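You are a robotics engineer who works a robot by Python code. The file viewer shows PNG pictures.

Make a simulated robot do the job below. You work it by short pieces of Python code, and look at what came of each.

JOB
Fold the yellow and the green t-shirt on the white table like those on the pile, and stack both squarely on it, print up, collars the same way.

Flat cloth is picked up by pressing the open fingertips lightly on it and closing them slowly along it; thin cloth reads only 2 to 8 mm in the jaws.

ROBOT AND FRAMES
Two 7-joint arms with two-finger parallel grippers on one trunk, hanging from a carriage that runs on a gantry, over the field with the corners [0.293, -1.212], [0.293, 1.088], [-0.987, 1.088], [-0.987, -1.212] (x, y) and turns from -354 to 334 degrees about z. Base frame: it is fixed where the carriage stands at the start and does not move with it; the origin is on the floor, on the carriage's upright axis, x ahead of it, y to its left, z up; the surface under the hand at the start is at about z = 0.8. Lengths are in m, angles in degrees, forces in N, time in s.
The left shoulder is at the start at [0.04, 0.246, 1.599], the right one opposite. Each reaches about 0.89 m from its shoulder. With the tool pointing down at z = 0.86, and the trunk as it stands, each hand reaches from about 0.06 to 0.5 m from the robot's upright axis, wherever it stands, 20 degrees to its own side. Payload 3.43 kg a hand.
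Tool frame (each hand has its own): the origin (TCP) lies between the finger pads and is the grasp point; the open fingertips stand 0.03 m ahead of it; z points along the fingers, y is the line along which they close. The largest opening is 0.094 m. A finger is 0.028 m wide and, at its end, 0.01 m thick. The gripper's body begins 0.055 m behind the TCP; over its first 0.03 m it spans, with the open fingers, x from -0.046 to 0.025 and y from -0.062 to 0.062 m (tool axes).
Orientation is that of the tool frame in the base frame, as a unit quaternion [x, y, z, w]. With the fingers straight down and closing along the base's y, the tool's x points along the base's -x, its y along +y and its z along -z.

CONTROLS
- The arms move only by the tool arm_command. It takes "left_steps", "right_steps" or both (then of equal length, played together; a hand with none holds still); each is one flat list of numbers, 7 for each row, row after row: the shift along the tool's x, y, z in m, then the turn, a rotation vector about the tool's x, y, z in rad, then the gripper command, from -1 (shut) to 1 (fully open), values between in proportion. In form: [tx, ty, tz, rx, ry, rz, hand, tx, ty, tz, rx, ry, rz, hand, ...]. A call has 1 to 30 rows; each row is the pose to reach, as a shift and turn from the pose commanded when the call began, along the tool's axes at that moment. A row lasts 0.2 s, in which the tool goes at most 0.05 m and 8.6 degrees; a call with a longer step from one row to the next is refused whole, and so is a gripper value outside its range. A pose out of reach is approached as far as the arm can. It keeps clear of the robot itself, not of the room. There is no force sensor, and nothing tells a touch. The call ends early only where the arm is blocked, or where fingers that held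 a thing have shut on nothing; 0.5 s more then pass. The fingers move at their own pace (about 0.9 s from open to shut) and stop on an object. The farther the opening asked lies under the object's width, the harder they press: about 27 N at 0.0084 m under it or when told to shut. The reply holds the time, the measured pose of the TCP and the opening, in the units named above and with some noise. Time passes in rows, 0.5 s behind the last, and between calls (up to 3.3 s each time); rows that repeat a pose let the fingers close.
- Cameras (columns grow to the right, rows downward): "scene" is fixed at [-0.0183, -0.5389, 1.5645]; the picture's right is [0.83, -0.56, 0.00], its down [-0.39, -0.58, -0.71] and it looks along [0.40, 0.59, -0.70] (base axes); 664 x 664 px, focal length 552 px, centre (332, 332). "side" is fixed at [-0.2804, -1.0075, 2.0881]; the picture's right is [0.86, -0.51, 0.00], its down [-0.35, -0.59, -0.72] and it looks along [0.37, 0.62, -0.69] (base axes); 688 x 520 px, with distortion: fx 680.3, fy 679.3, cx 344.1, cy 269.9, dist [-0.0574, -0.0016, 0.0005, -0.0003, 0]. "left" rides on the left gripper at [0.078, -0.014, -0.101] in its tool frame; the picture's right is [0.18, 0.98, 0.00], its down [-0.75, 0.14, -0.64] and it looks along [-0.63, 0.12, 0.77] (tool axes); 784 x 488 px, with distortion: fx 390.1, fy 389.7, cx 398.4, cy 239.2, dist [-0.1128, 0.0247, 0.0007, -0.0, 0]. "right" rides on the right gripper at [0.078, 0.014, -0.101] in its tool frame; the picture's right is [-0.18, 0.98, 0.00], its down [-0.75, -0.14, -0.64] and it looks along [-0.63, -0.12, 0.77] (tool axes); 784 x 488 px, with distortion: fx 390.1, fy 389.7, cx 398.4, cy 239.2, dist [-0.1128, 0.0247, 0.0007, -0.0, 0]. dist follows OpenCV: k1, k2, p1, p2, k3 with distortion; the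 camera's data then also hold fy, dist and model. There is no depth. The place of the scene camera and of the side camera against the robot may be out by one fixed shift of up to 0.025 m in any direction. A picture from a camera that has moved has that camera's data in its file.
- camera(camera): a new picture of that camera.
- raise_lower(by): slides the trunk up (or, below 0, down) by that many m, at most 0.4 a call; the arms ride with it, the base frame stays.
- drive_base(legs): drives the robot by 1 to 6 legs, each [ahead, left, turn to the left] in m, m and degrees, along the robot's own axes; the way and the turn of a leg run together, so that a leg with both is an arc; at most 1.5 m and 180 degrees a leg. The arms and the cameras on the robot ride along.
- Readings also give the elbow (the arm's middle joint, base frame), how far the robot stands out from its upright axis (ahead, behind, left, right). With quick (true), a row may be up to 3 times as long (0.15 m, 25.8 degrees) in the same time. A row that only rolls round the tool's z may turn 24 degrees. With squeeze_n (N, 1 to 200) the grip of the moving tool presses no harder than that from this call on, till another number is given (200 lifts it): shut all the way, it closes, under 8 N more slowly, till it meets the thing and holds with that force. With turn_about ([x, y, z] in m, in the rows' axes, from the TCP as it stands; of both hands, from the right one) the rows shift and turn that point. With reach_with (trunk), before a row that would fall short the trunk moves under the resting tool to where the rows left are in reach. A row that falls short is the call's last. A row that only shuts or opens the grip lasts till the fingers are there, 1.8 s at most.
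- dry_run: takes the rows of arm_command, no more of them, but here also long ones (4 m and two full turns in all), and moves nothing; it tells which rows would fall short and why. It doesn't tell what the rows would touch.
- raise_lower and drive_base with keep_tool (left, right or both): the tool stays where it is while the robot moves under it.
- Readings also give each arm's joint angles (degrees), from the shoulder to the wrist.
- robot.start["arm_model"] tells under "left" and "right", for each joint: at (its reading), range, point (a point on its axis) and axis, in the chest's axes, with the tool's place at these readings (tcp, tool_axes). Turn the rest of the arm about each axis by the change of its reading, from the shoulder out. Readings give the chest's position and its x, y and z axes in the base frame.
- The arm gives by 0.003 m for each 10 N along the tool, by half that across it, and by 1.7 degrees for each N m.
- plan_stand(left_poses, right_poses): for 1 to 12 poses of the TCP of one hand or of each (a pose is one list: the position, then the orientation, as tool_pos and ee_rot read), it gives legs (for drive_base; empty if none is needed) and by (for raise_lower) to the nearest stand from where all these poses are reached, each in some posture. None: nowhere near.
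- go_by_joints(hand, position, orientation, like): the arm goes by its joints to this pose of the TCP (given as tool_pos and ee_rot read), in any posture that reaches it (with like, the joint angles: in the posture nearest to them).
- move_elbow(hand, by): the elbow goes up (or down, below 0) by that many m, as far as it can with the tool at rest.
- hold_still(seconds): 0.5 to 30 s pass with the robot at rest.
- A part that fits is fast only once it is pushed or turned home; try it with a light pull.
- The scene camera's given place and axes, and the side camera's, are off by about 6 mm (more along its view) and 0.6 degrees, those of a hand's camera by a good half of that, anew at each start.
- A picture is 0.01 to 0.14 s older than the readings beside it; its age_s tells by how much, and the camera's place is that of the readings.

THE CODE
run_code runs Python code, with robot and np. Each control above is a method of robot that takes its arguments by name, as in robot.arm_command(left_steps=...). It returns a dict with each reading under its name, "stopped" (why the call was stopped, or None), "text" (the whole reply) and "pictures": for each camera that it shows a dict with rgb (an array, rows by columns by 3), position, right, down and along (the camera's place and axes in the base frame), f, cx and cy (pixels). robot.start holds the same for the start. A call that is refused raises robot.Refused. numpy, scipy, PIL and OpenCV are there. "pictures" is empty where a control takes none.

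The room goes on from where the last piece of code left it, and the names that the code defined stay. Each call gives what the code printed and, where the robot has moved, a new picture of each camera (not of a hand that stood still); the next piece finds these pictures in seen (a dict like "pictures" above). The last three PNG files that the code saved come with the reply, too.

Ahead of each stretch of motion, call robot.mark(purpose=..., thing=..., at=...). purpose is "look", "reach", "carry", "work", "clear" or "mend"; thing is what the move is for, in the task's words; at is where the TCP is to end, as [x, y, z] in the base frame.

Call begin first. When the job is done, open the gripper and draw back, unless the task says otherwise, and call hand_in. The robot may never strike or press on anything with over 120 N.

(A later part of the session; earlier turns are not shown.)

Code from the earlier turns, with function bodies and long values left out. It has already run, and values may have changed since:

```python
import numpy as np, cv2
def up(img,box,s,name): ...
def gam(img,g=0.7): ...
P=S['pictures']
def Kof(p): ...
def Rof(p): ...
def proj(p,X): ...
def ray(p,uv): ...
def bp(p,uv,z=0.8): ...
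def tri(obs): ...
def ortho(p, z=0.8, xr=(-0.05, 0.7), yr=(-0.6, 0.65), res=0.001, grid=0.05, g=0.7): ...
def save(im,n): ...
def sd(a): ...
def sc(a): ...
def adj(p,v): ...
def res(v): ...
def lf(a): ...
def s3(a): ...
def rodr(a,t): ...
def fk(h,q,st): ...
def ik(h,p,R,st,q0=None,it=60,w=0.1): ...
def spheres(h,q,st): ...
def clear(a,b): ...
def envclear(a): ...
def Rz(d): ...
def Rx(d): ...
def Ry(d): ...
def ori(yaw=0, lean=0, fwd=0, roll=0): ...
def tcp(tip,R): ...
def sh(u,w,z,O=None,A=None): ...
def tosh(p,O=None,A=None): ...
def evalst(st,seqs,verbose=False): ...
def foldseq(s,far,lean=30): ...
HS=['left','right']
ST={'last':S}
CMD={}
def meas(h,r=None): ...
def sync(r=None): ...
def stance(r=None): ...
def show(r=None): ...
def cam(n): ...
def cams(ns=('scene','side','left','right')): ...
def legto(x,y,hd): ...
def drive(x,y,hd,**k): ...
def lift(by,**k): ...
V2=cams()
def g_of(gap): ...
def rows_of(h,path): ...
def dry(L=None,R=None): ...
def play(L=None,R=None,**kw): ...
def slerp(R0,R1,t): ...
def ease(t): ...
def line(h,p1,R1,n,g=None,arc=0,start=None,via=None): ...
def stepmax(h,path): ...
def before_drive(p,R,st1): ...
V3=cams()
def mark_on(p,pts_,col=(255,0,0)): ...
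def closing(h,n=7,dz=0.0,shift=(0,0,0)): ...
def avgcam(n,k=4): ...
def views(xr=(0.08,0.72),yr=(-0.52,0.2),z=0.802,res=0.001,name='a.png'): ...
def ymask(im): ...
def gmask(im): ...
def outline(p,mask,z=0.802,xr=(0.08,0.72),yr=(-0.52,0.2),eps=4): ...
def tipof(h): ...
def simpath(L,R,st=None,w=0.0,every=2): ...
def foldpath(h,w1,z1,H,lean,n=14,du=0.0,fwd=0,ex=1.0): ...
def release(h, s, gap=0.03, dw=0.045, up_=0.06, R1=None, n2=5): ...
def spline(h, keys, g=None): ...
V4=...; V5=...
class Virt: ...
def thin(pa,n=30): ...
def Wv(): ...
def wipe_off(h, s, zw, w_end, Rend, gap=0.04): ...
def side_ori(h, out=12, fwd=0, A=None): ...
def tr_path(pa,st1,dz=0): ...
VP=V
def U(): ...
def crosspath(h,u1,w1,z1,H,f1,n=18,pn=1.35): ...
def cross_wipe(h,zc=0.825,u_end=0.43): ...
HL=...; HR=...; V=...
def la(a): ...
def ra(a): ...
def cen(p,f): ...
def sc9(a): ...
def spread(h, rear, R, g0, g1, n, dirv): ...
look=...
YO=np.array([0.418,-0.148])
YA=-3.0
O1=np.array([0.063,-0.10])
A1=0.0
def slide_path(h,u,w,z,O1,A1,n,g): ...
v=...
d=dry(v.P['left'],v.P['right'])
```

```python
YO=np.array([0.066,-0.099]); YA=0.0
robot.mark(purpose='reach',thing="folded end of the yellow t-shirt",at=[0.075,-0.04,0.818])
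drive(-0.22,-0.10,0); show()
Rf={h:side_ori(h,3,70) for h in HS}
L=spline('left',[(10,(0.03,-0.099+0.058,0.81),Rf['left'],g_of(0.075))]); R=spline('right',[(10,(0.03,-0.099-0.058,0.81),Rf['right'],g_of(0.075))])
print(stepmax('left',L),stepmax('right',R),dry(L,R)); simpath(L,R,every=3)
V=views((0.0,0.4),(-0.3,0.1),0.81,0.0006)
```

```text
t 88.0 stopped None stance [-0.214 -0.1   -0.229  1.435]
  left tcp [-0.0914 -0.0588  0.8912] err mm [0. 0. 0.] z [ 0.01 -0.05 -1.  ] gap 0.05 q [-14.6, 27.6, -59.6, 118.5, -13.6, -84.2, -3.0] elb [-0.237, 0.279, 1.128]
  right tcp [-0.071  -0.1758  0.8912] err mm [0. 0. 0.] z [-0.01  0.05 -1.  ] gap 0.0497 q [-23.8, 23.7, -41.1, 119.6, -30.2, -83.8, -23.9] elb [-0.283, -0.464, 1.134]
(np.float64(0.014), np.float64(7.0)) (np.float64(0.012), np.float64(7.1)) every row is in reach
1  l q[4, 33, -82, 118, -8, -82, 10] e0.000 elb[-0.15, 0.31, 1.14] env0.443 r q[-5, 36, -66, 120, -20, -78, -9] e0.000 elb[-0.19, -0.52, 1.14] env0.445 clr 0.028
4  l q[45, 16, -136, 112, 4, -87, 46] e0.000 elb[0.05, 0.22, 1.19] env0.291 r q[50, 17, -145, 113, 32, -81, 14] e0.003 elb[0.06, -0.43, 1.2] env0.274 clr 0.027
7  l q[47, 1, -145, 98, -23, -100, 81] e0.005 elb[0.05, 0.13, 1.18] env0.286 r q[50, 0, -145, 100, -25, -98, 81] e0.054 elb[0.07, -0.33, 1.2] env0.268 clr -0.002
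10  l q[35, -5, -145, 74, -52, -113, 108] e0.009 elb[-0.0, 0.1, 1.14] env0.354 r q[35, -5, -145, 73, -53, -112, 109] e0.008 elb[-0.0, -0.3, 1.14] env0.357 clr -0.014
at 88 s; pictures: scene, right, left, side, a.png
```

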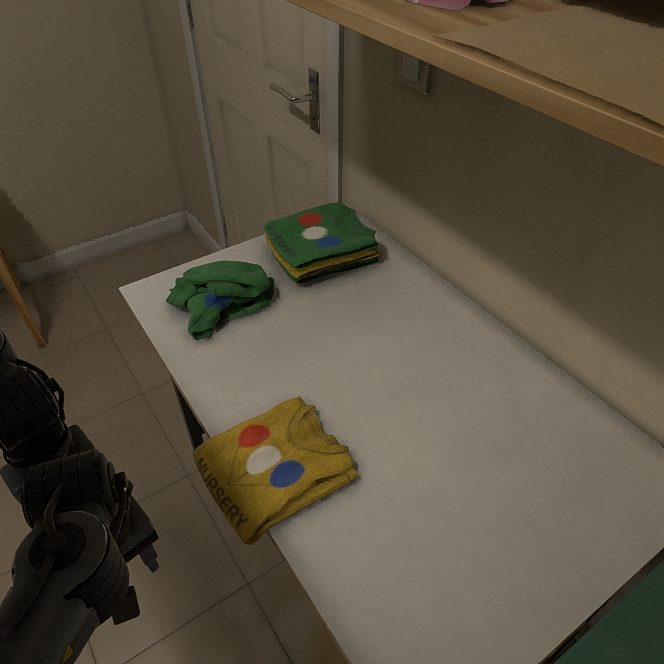

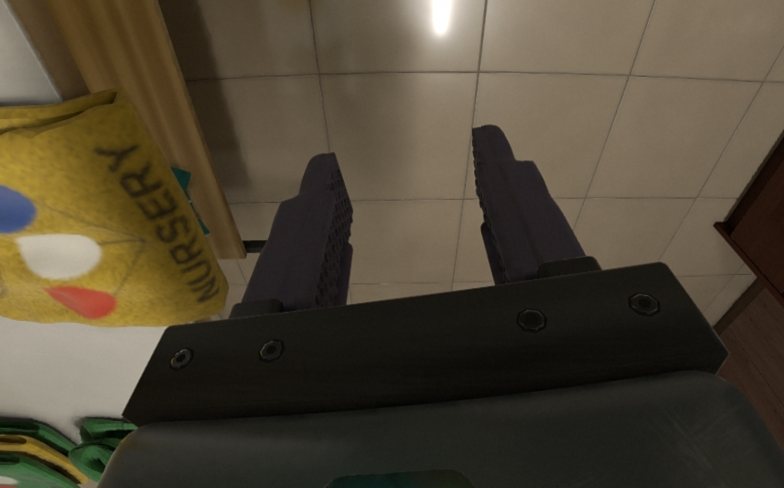

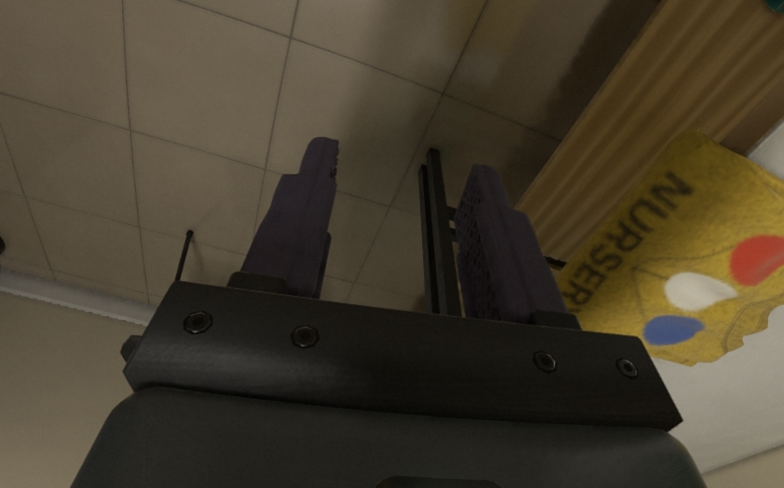

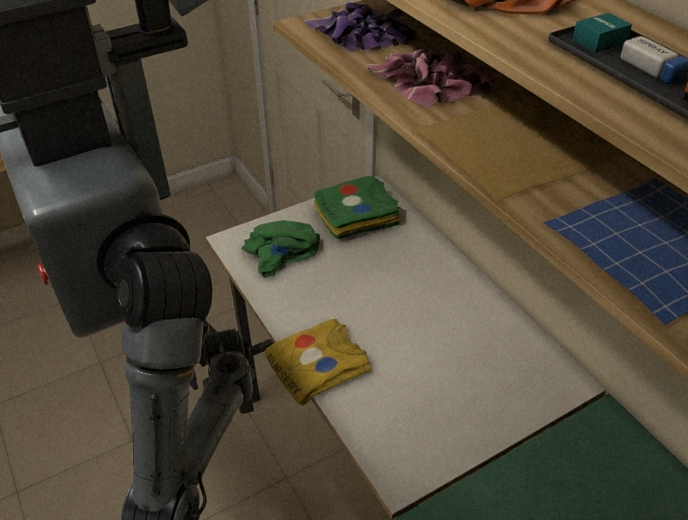

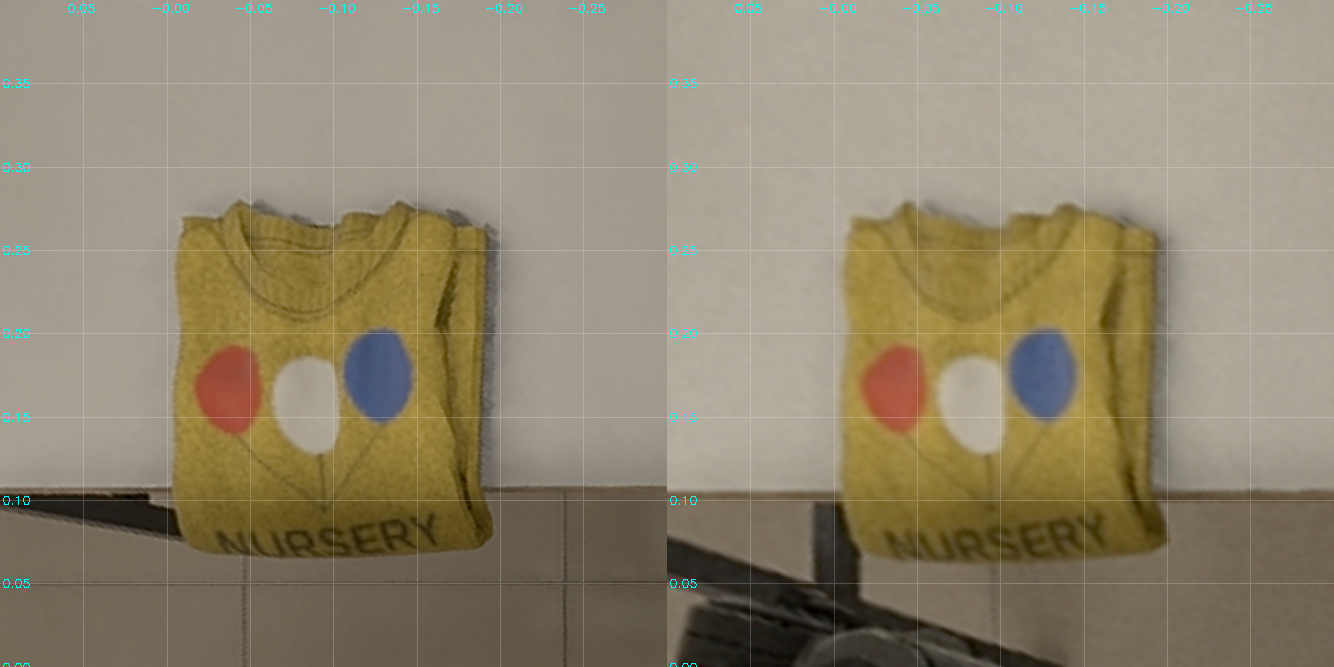

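```python
PO=np.array([0.428,0.329]); PA=-7.0   # centre of the pile's folded edge, and its heading
stD=(0.0,0.3815,-7.0)
def pk(h,u,z,f,O=None,A=None,w=0.056,out=3):
    s=1 if h=='left' else -1
    R=side_ori(h,out,f,A); return tcp(sh(u,s*w,z,O,A),R),R
for f in [70,60]:
    PP={}
    for h,s in (('left',1),('right',-1)):
        a=spline(h,[(10,(0.03,-0.099+s*0.056,0.805),side_ori(h,3,f),g_of(0.075))])
        a+=[pk(h,u,z,ff)+(-1,) for u,z,ff in [(0.036,0.805,f),(0.05,0.87,f),(0.13,0.97,62),(0.27,1.07,60)]]
        a+=tr_path([pk(h,u,z,ff,PO,PA)+(-1,) for u,z,ff in [(0.17,1.07,60),(0.17,1.02,60),(0.10,0.95,55),(0.035,0.875,45),(-0.04,0.91,45)]],stD)
        PP[h]=a
    print(f,dry(PP['left'],PP['right']))
for k in [9,10,13,14,17]:
    q,e=ik('left',PP['left'][k][0],PP['left'][k][1],stance()); print(k,np.degrees(q).round(),round(e,4),spheres('left',q,stance())[5,:3].round(2))
```

```text
70 every row is in reach
60 every row is in reach
9 [-36.   3. -39.  85.  37.  11. -84.] 0.0 [-0.35  0.14  1.15]
10 [-29.   2. -37.  83.  34.   4. -84.] 0.0 [-0.31  0.14  1.12]
13 [  3.   5. -42. 109.  46. -48. -99.] 0.0 [-0.13  0.15  1.1 ]
14 [ 13.   8. -43. 101.  39. -51. -87.] 0.0 [-0.08  0.17  1.11]
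17 [ -6.   7. -42.  93.  34. -41. -82.] 0.0 [-0.19  0.16  1.1 ]
at 88 s; pictures: scene, side
```

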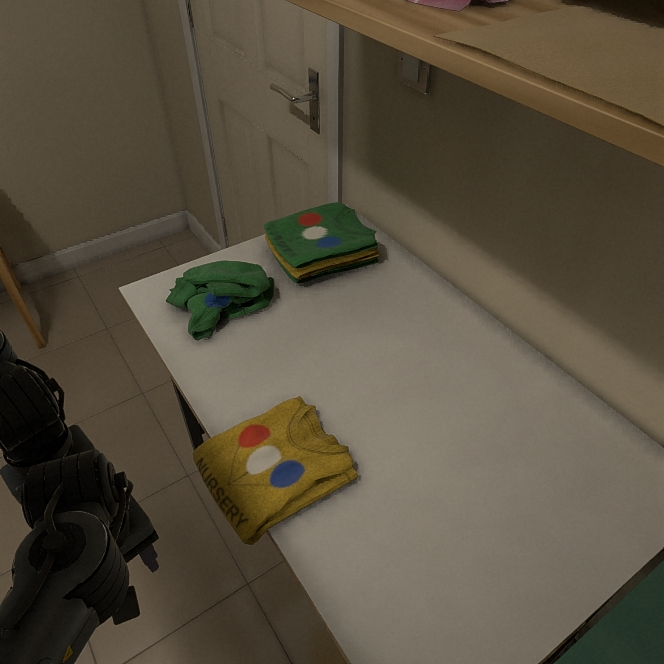

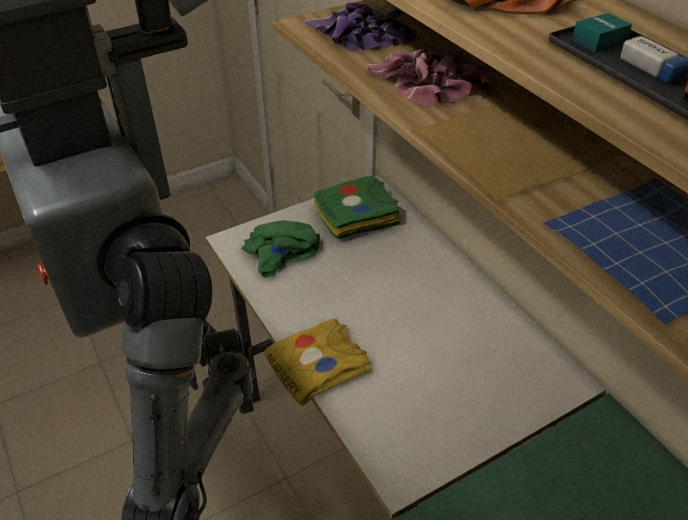

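```python
f=70
L=spline('left',[(10,(0.03,-0.099+0.056,0.803),side_ori('left',3,f),g_of(0.075))]); R=spline('right',[(10,(0.03,-0.099-0.056,0.803),side_ori('right',3,f),g_of(0.075))])
play(L,R); show()
```

```text
>> ["left joints allow a turn about the tool's z of: [120.0, -250.0]", "right joints allow a turn about the tool's z of: [160.0, -120.0]"]
t 94.5 stopped None stance [-0.215 -0.1   -0.223  1.435]
  left tcp [ 0.0011 -0.0404  0.8132] err mm [-0.7  1.  -0. ] z [ 0.94 -0.05 -0.34] gap 0.0752 q [-14.9, 10.2, -76.7, 64.5, 72.8, 3.0, -55.2] elb [-0.254, 0.176, 1.105]
  right tcp [ 0.001  -0.1563  0.8134] err mm [-0.8  0.3  0.2] z [ 0.94  0.05 -0.34] gap 0.0745 q [-23.6, 7.0, -59.6, 68.7, 59.9, 15.2, -64.9] elb [-0.297, -0.361, 1.117]
at 94 s; pictures: scene, right, left, side
```

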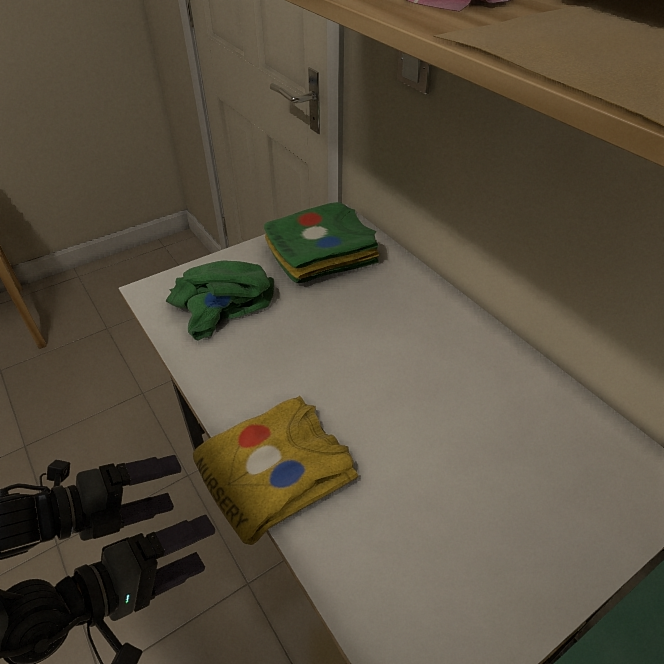

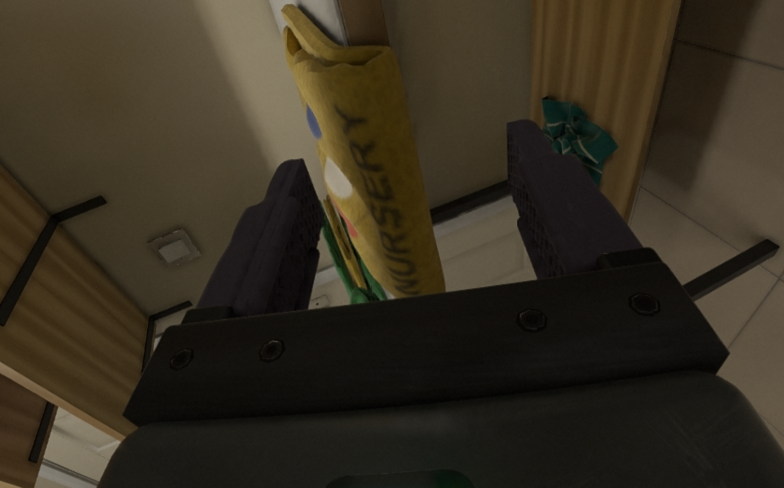

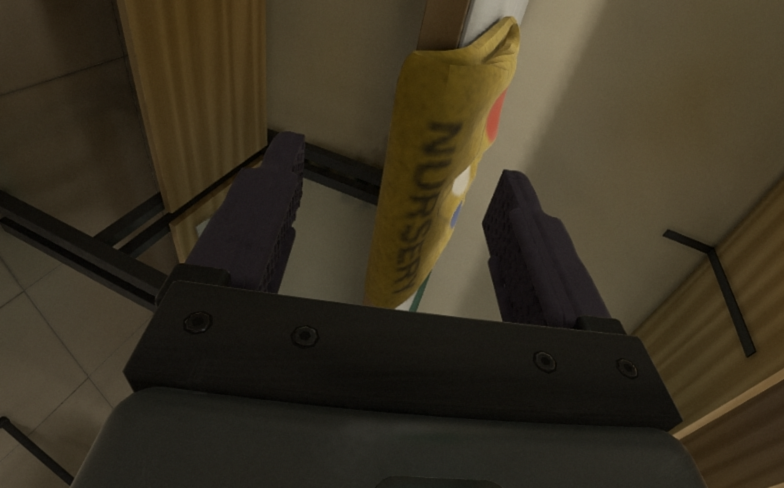

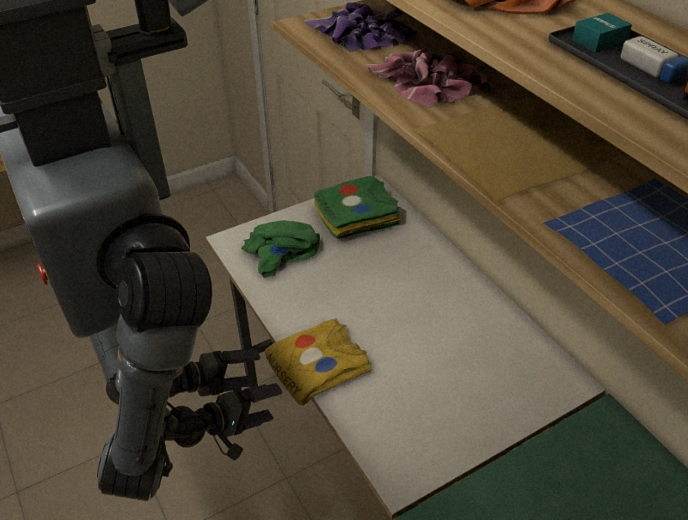

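```python
HL=avgcam('left');HR=avgcam('right')
def bpx(p,uv,x):
    r=ray(p,uv); t=(x-p['position'][0])/r[:,0]; return p['position']+r*t[:,None]
print('edge R',bpx(HR,[(337,0),(347,43),(380,0),(390,45)],0.108).round(3))
print('edge L',bpx(HL,[(472,0),(459,47),(428,0),(417,48)],0.108).round(3))
for x in [0.07,0.08,0.09]:
    print(x,'R',bpx(HR,[(391,47),(412,130),(432,220)],x).round(3).tolist(),'L',bpx(HL,[(408,55),(390,130),(375,230)],x).round(3).tolist())
print(tri([(HR,np.array((391,48))),(V['scene'],np.array((251,543)))]))
```

```text
edge R [[ 0.108 -0.207  0.795]
 [ 0.108 -0.187  0.795]
 [ 0.108 -0.202  0.774]
 [ 0.108 -0.18   0.774]]
edge L [[ 0.108  0.014  0.8  ]
 [ 0.108 -0.008  0.8  ]
 [ 0.108  0.009  0.78 ]
 [ 0.108 -0.014  0.779]]
0.07 R [[0.07, -0.19, 0.784], [0.07, -0.15, 0.782], [0.07, -0.091, 0.78]] L [[0.07, -0.008, 0.786], [0.07, -0.044, 0.784], [0.07, -0.108, 0.787]]
0.08 R [[0.08, -0.187, 0.782], [0.08, -0.145, 0.779], [0.08, -0.082, 0.776]] L [[0.08, -0.011, 0.783], [0.08, -0.049, 0.782], [0.08, -0.117, 0.784]]
0.09 R [[0.09, -0.185, 0.779], [0.09, -0.139, 0.776], [0.09, -0.073, 0.773]] L [[0.09, -0.014, 0.78], [0.09, -0.055, 0.779], [0.09, -0.127, 0.781]]
(array([ 0.0837456 , -0.18324989,  0.78152557]), [array([-0.9,  6.5]), array([1.2, 1.7])])
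at 94 s; pictures: none, as the robot has not moved
```

```python
with Virt() as v:
    v.add(*[spline(h,[(5,(0.101,-0.099+s*0.056,0.799),None,None)]) for h,s in (('left',1),('right',-1))])
    v.add(*[closing(h,n=6,shift=(0.001,0,0.007)) for h in HS])
play(v.P['left'],v.P['right']); show()
```

```text
>> ["left joints allow a turn about the tool's z of: [130.0, -210.0]", "right joints allow a turn about the tool's z of: [150.0, -130.0]"]
t 97.7 stopped None stance [-0.215 -0.1   -0.223  1.435]
  left tcp [ 0.073  -0.0404  0.8163] err mm [-0.8  1.   0.1] z [ 0.94 -0.05 -0.34] gap 0.0112 q [-10.7, 10.2, -70.4, 66.7, 64.8, 1.4, -58.0] elb [-0.226, 0.177, 1.101]
  right tcp [ 0.0734 -0.1564  0.8163] err mm [-0.4  0.2  0.1] z [ 0.94  0.05 -0.34] gap 0.0098 q [-17.1, 6.8, -57.3, 69.1, 55.1, 10.1, -66.1] elb [-0.26, -0.36, 1.106]
at 98 s; pictures: scene, right, left, side
```

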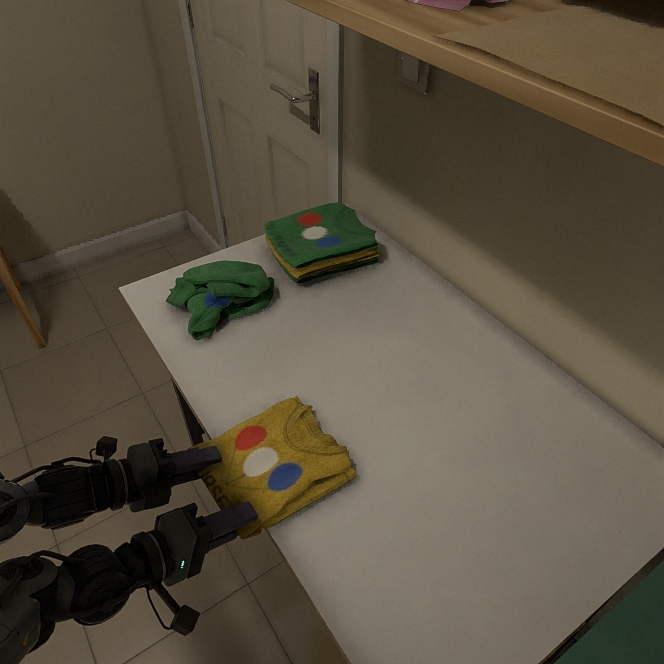

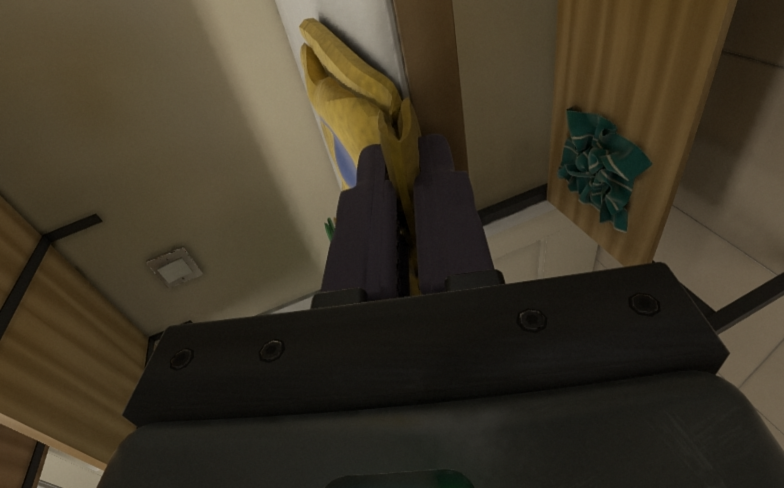

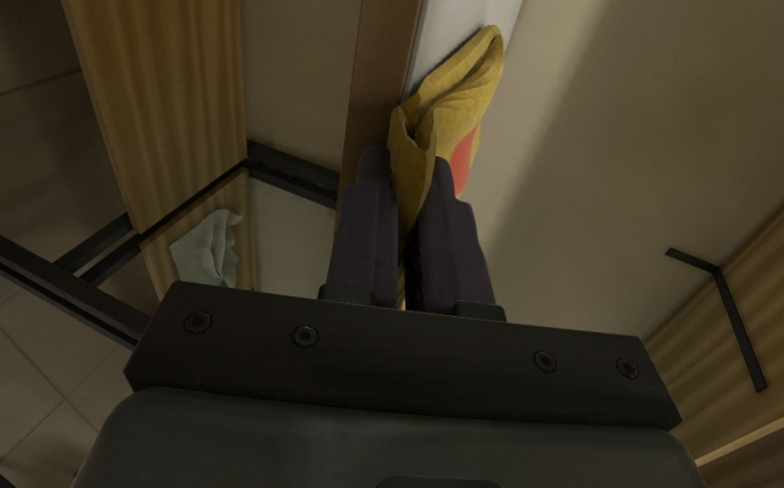

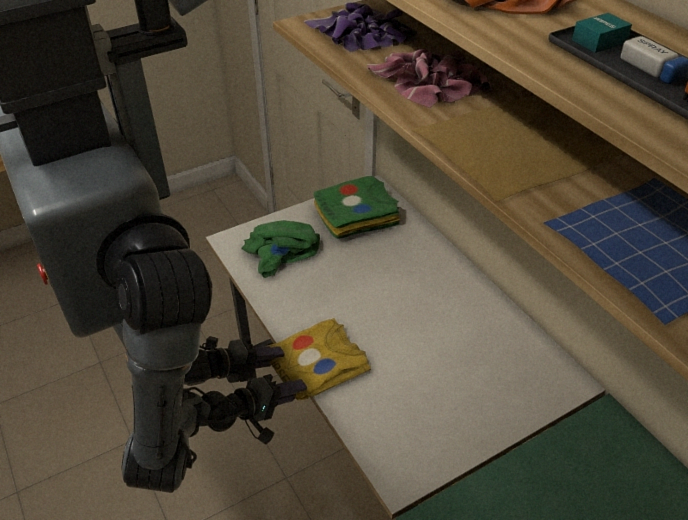

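```python
V=views((0.0,0.4),(-0.3,0.1),0.81,0.0006,'b.png')
def both(keys,O=None,A=None,w=0.056):
    # keys: (rows,u,z,fwd,grip)
    return [spline(h,[(n,sh(u,s*w,z,O,A),side_ori(h,3,f,A),g) for n,u,z,f,g in keys]) for h,s in (('left',1),('right',-1))]
L,R=both([(3,0.037,0.845,70,None),(3,0.075,0.925,68,None),(3,0.15,1.00,66,None),(5,0.27,1.07,64,None)])
d=dry(L,R); print(stepmax('left',L),d)
if d.startswith('every'):
    robot.mark(purpose='carry',thing="folded yellow t-shirt onto the pile",at=list(pk('left',0.036,0.875,45,PO,PA)[0]))
    if play(L,R):
        show(); V6=cams(); save(gam(V6['scene']['rgb']),'c.png')
        if min(ST['last']['left_finger_gap'],ST['last']['right_finger_gap'])>0.006:
            drive(*stD); show()
```

```text
(np.float64(0.038), np.float64(0.7)) every row is in reach
  >> ["left joints allow a turn about the tool's z of: [300.0, -110.0]", "right joints allow a turn about the tool's z of: [70.0, -300.0]"]
t 106.0 stopped None stance [-0.215 -0.1   -0.223  1.434]
  left tcp [ 0.3083 -0.0406  1.0828] err mm [-0.8  0.8 -0.3] z [ 0.9  -0.05 -0.43] gap 0.0109 q [11.5, 16.0, -55.4, 108.2, 51.8, -47.2, -85.5] elb [-0.09, 0.214, 1.112]
  right tcp [ 0.3082 -0.156   1.0828] err mm [-0.9  0.6 -0.3] z [ 0.9   0.05 -0.44] gap 0.0098 q [4.2, 7.7, -45.9, 108.1, 46.7, -42.7, -94.4] elb [-0.129, -0.37, 1.098]
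t 110.0 stopped None stance [ 1.000e-03  3.690e-01 -7.302e+00  1.434e+00]
  left tcp [0.5276 0.3635 1.0829] err mm [0. 0. 0.] z [ 0.88 -0.16 -0.44] gap 0.0109 q [11.6, 15.9, -55.5, 108.2, 52.1, -47.8, -86.0] elb [0.164, 0.664, 1.112]
  right tcp [0.5133 0.2489 1.0829] err mm [0. 0. 0.] z [ 0.9  -0.06 -0.44] gap 0.0098 q [4.2, 7.8, -45.8, 108.2, 46.7, -42.7, -94.4] elb [0.052, 0.09, 1.098]
at 110 s; pictures: scene, right, left, side, b.png, c.png
```

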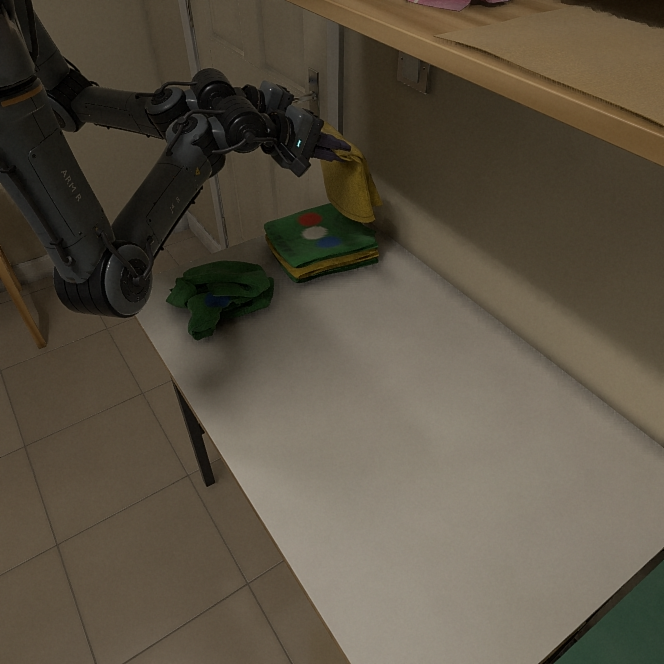

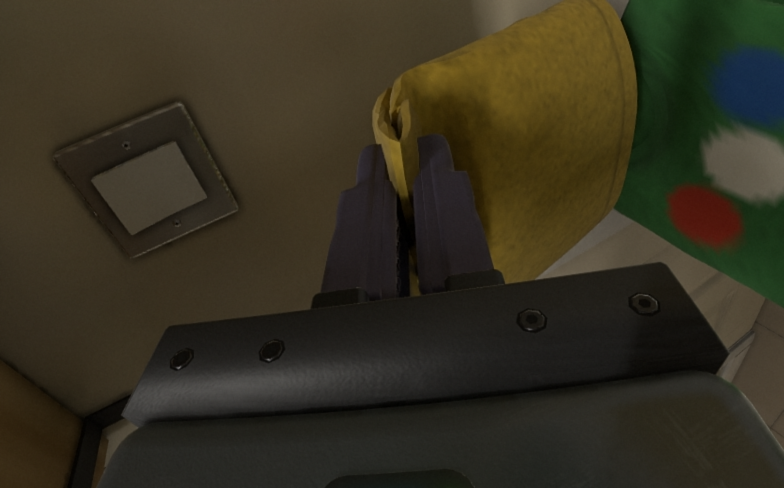

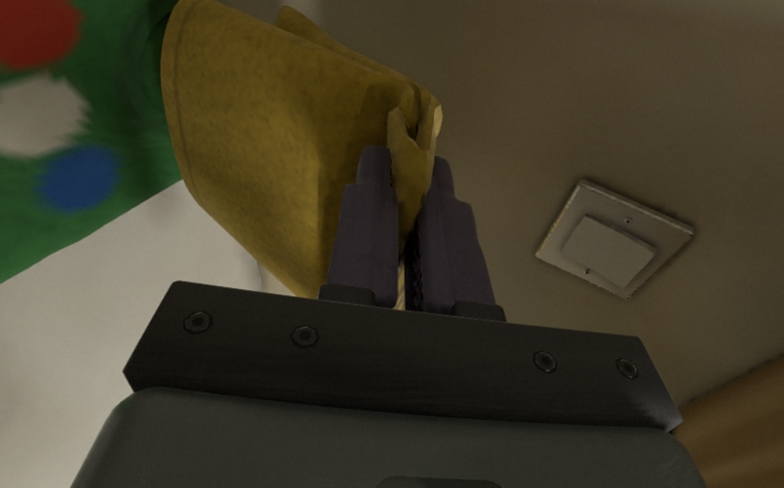

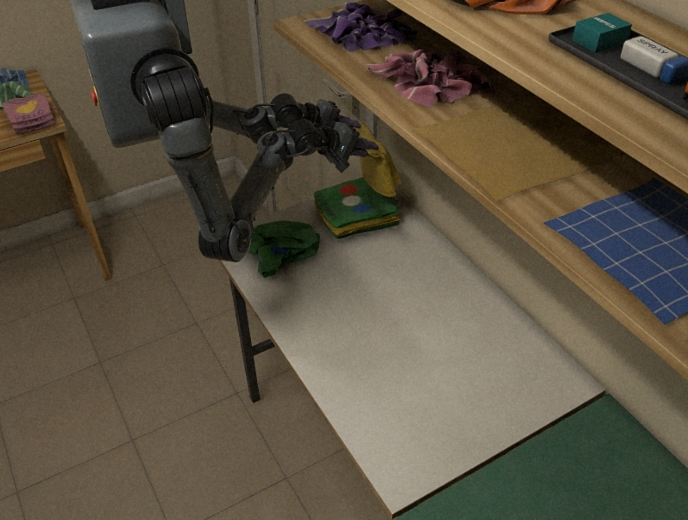

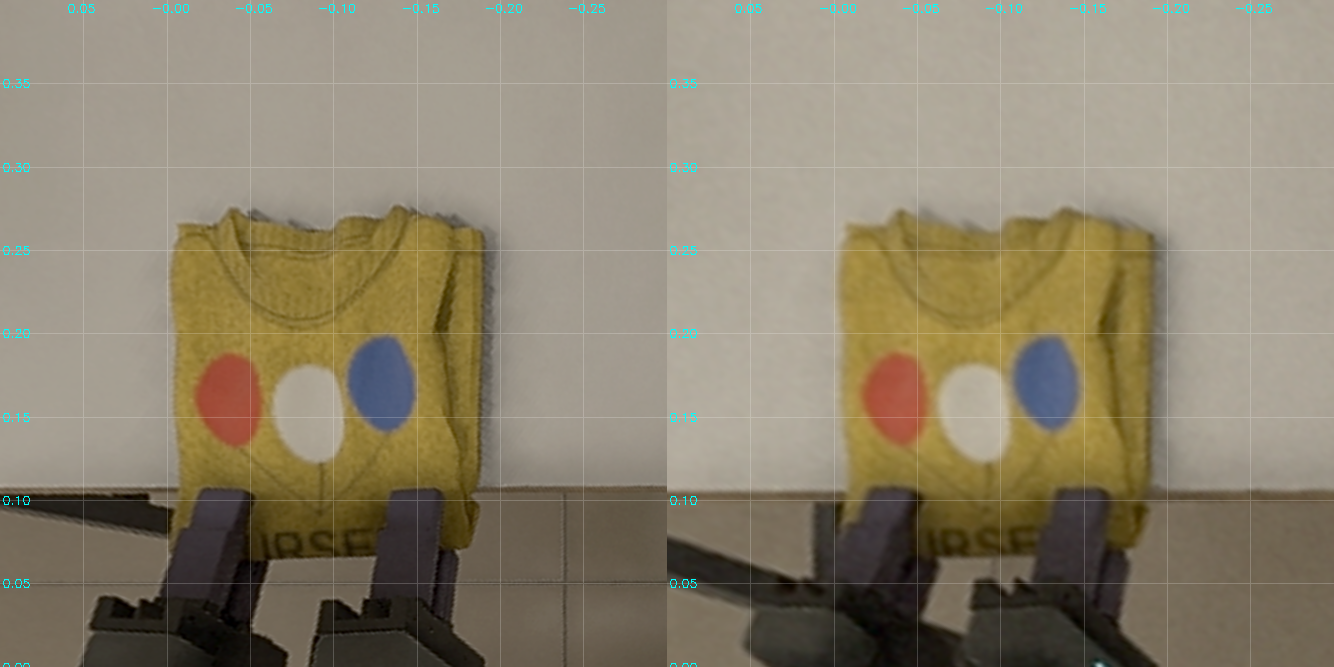

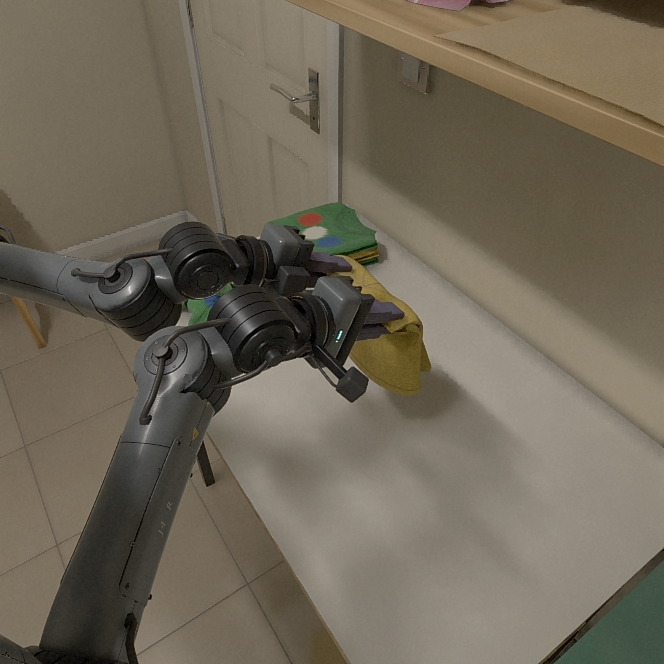

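```python
L,R=both([(4,0.178,1.035,64,None),(2,0.168,1.0,62,None),(2,0.13,0.962,59,None),(2,0.09,0.922,56,None),(2,0.06,0.893,53,None),(3,0.037,0.877,52,None)],PO,PA)
d=dry(L,R); print(stepmax('left',L),d)
if d.startswith('every'):
    play(L,R); show(); look(0.87,(0.38,0.68),(0.17,0.47))
```

```text
(np.float64(0.028), np.float64(1.5)) every row is in reach
  >> ["left joints allow a turn about the tool's z of: [250.0, -120.0]", "right joints allow a turn about the tool's z of: [70.0, -260.0]"]
t 114.5 stopped None stance [ 1.000e-03  3.690e-01 -7.308e+00  1.434e+00]
  left tcp [0.4486 0.3842 0.896 ] err mm [ 0.3 -0.3  0.6] z [ 0.78 -0.15 -0.61] gap 0.0109 q [-0.5, 16.7, -55.2, 92.6, 40.8, -36.4, -69.1] elb [0.096, 0.679, 1.102]
  right tcp [0.4347 0.2696 0.8962] err mm [ 0.4 -0.6  0.8] z [ 0.79 -0.04 -0.61] gap 0.0095 q [-5.5, 7.4, -47.0, 90.3, 38.7, -31.6, -79.6] elb [-0.004, 0.1, 1.095]
at 114 s; pictures: scene, right, left, side, a.png
```

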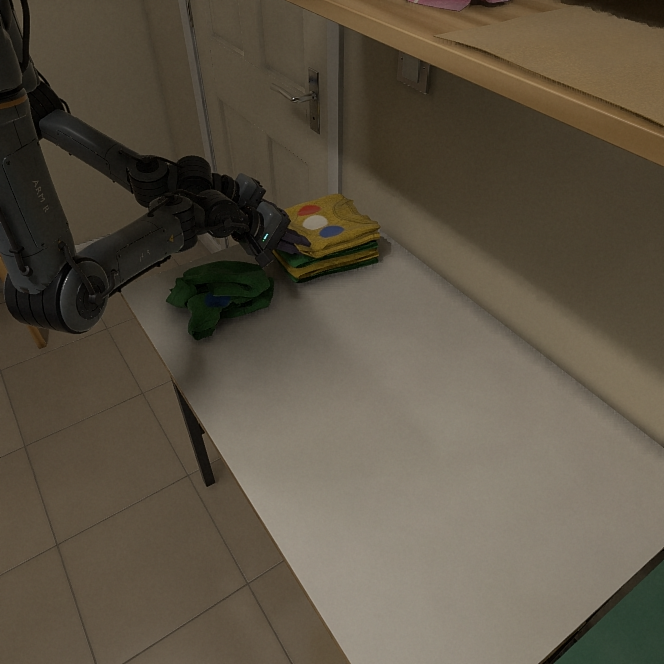

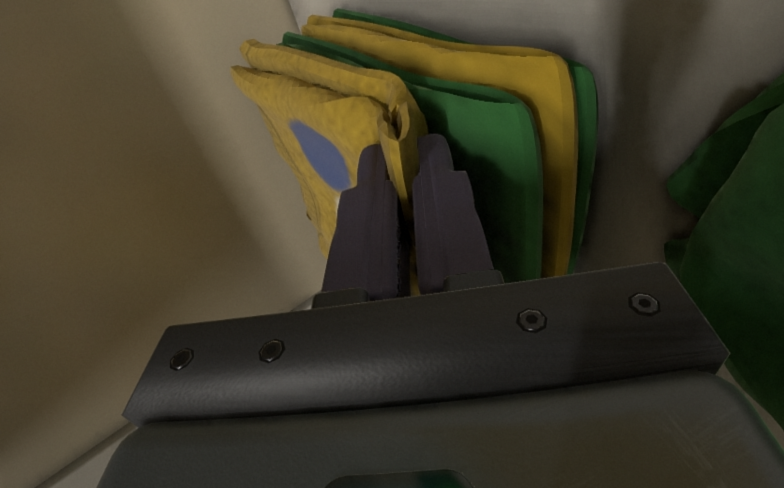

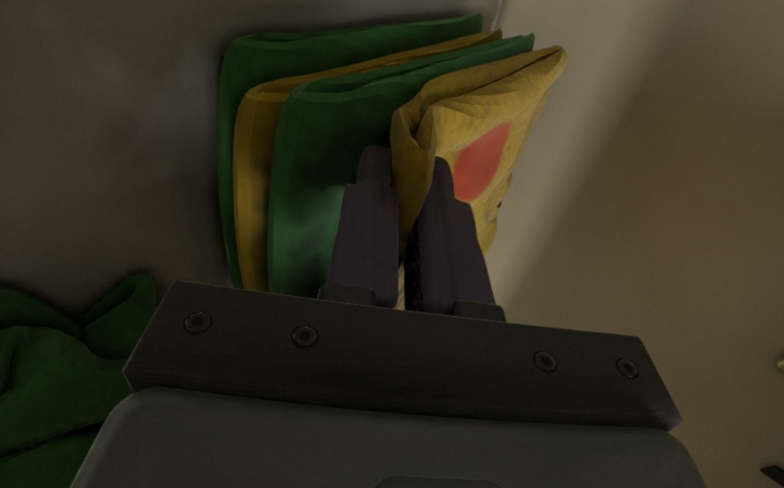

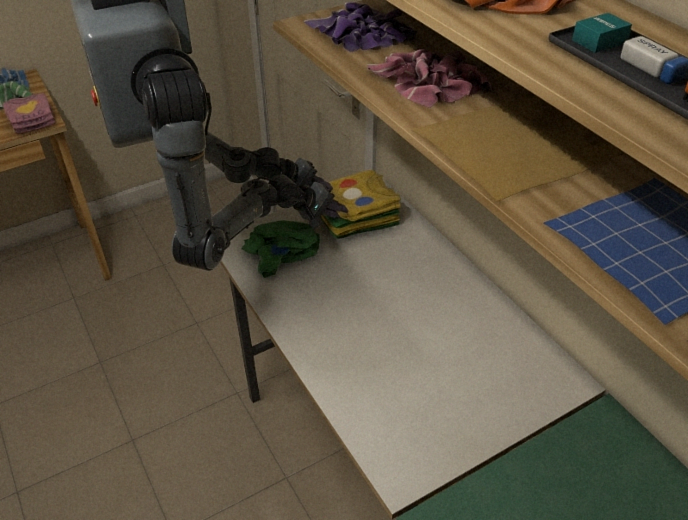

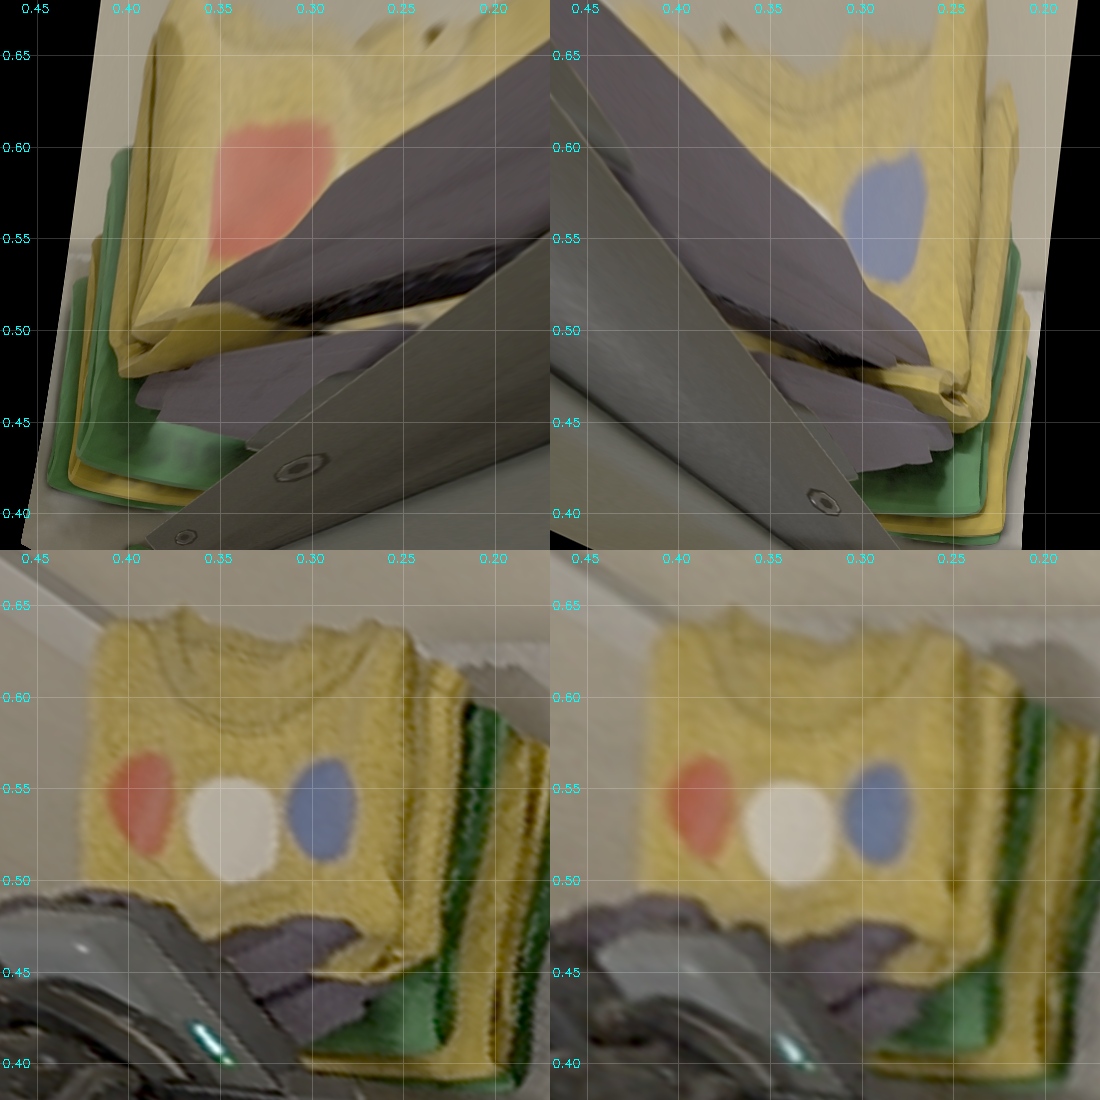

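```python
L,R=both([(1,0.039,0.879,52,g_of(0.034)),(3,0.044,0.886,52,None),(5,-0.012,0.885,52,None),(4,-0.05,0.95,50,None)],PO,PA)
d=dry(L,R); print(stepmax('left',L),d)
if d.startswith('every'):
    robot.mark(purpose='clear',thing="yellow t-shirt on the pile",at=list(L[-1][0]))
    play(L,R); show(); look(0.875,(0.38,0.68),(0.17,0.47))
```

```text
(np.float64(0.025), np.float64(0.5)) every row is in reach
  >> ["left joints allow a turn about the tool's z of: [90.0, -180.0]", "right joints allow a turn about the tool's z of: [110.0, -90.0]"]
t 118.2 stopped None stance [ 1.000e-03  3.690e-01 -7.308e+00  1.434e+00]
  left tcp [0.3625 0.3941 0.9695] err mm [-0.1 -0.9  0.2] z [ 0.75 -0.15 -0.64] gap 0.0339 q [-9.5, 20.2, -60.7, 114.4, 59.7, -42.2, -88.8] elb [0.045, 0.703, 1.109]
  right tcp [0.3483 0.2799 0.9689] err mm [-0.3 -0.8 -0.4] z [ 0.77 -0.04 -0.64] gap 0.0343 q [-15.9, 10.7, -53.5, 112.2, 55.1, -37.3, -96.8] elb [-0.069, 0.091, 1.104]
at 118 s; pictures: scene, right, left, side, a.png
```

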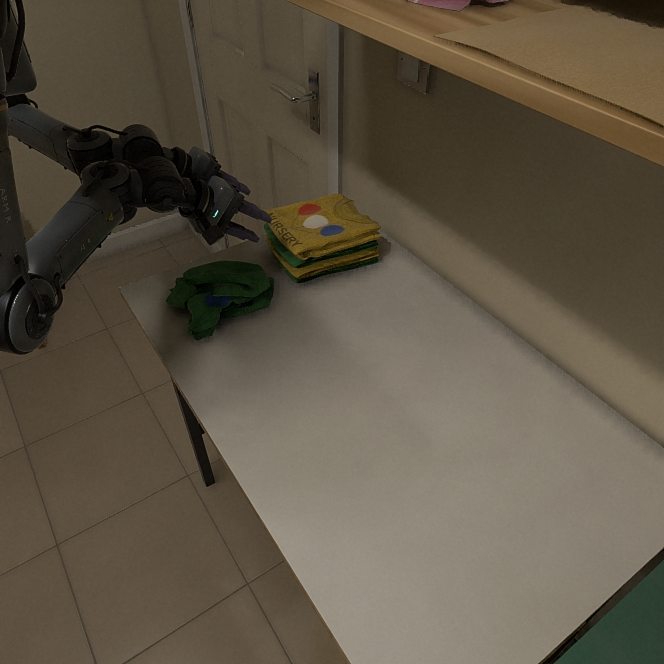

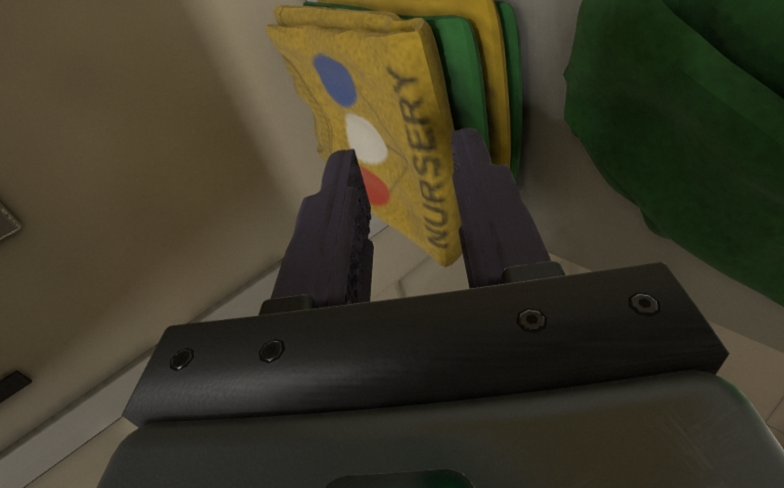

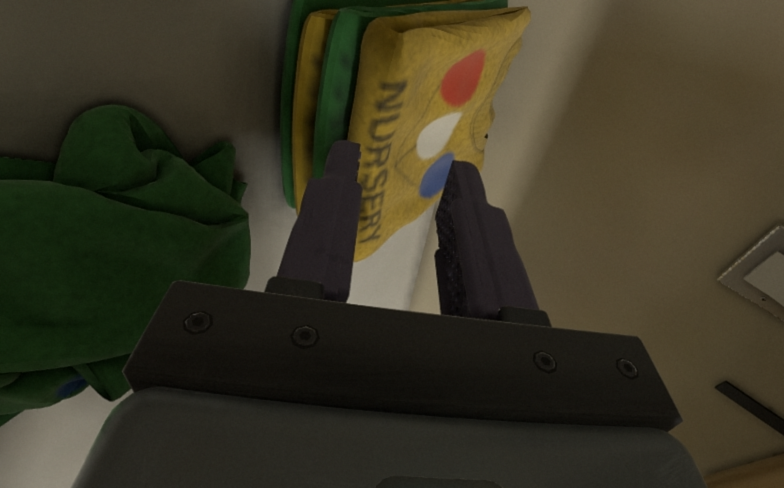

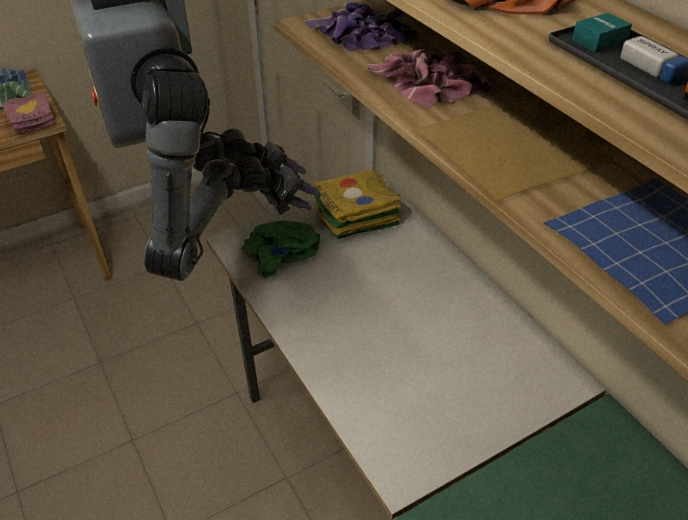

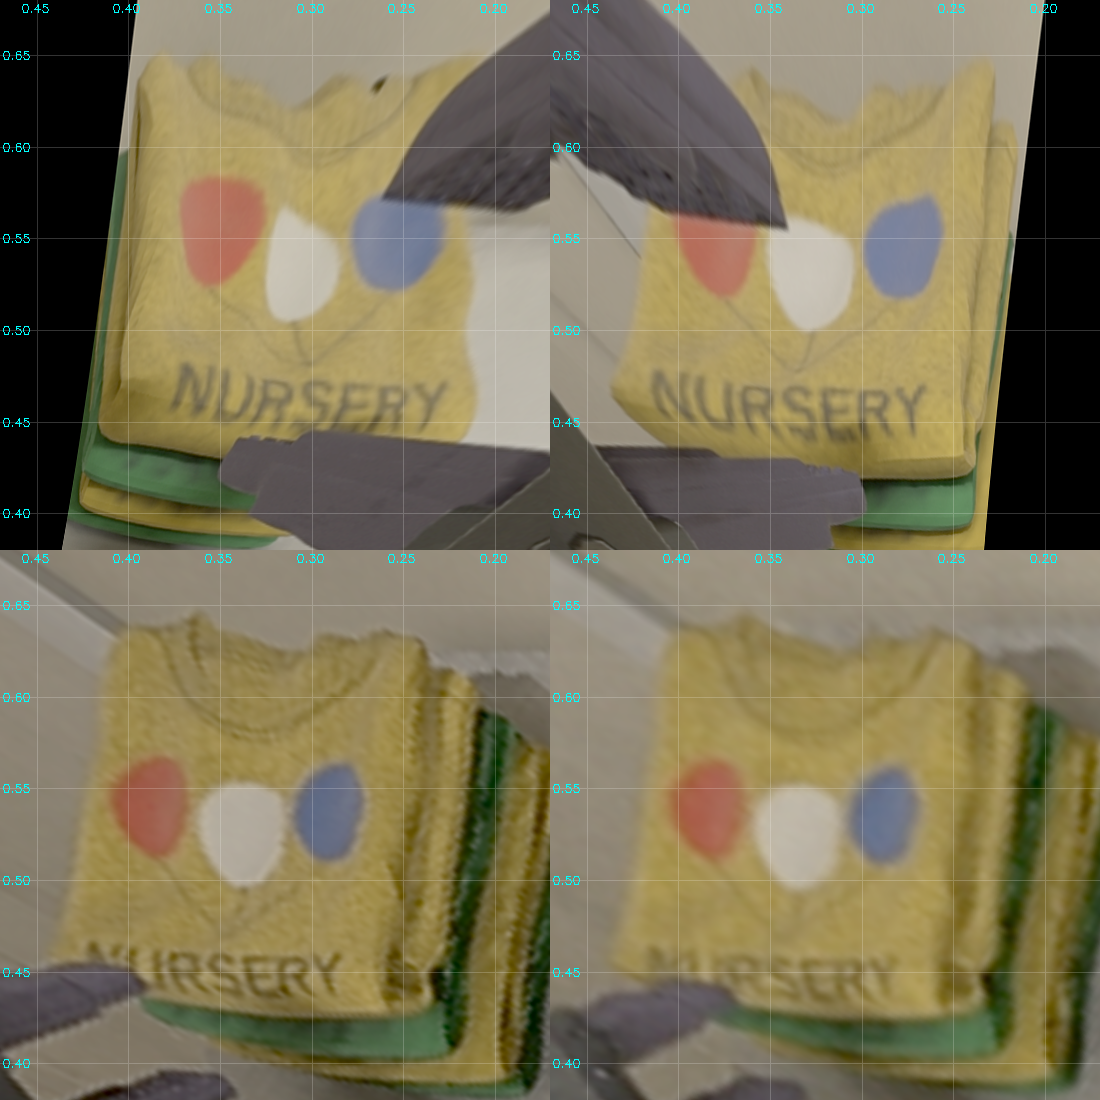

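```python
VY={'left':HL,'right':HR,'scene':V['scene'],'side':V['side']}
sc8=avgcam('scene',10)
def boost(img,g=0.5,pc=99.5):
    x=img.astype(float); m=gmask(img); top=np.percentile(x[...,1][m],pc) if m.sum()>50 else 255
    return (255*np.clip(x/top*0.9,0,1)**g).astype(np.uint8)
def crop(p,box,s,name,g=0.8):
    x0,y0,x1,y1=box; im=boost(np.ascontiguousarray(p['rgb'][y0:y1,x0:x1]),g)
    im=cv2.resize(im,None,fx=s,fy=s,interpolation=cv2.INTER_CUBIC)
    if name: save(im,name)
    return im
crop(V5['scene'],(155,250,285,350),9,'a.png')
ims=[crop(V2['left'],(570,0,784,240),2.5,None),crop(V3['left'],(570,60,784,300),2.5,None),crop(V4['left'],(570,100,784,340),2.5,None)]
save(np.hstack(ims),'b.png')
save(np.hstack([crop(HL,(0,90,260,430),2.4,None),crop(HR,(524,0,784,340),2.4,None)]),'c.png')
```

```text
at 118 s; pictures: a.png, b.png, c.png
```

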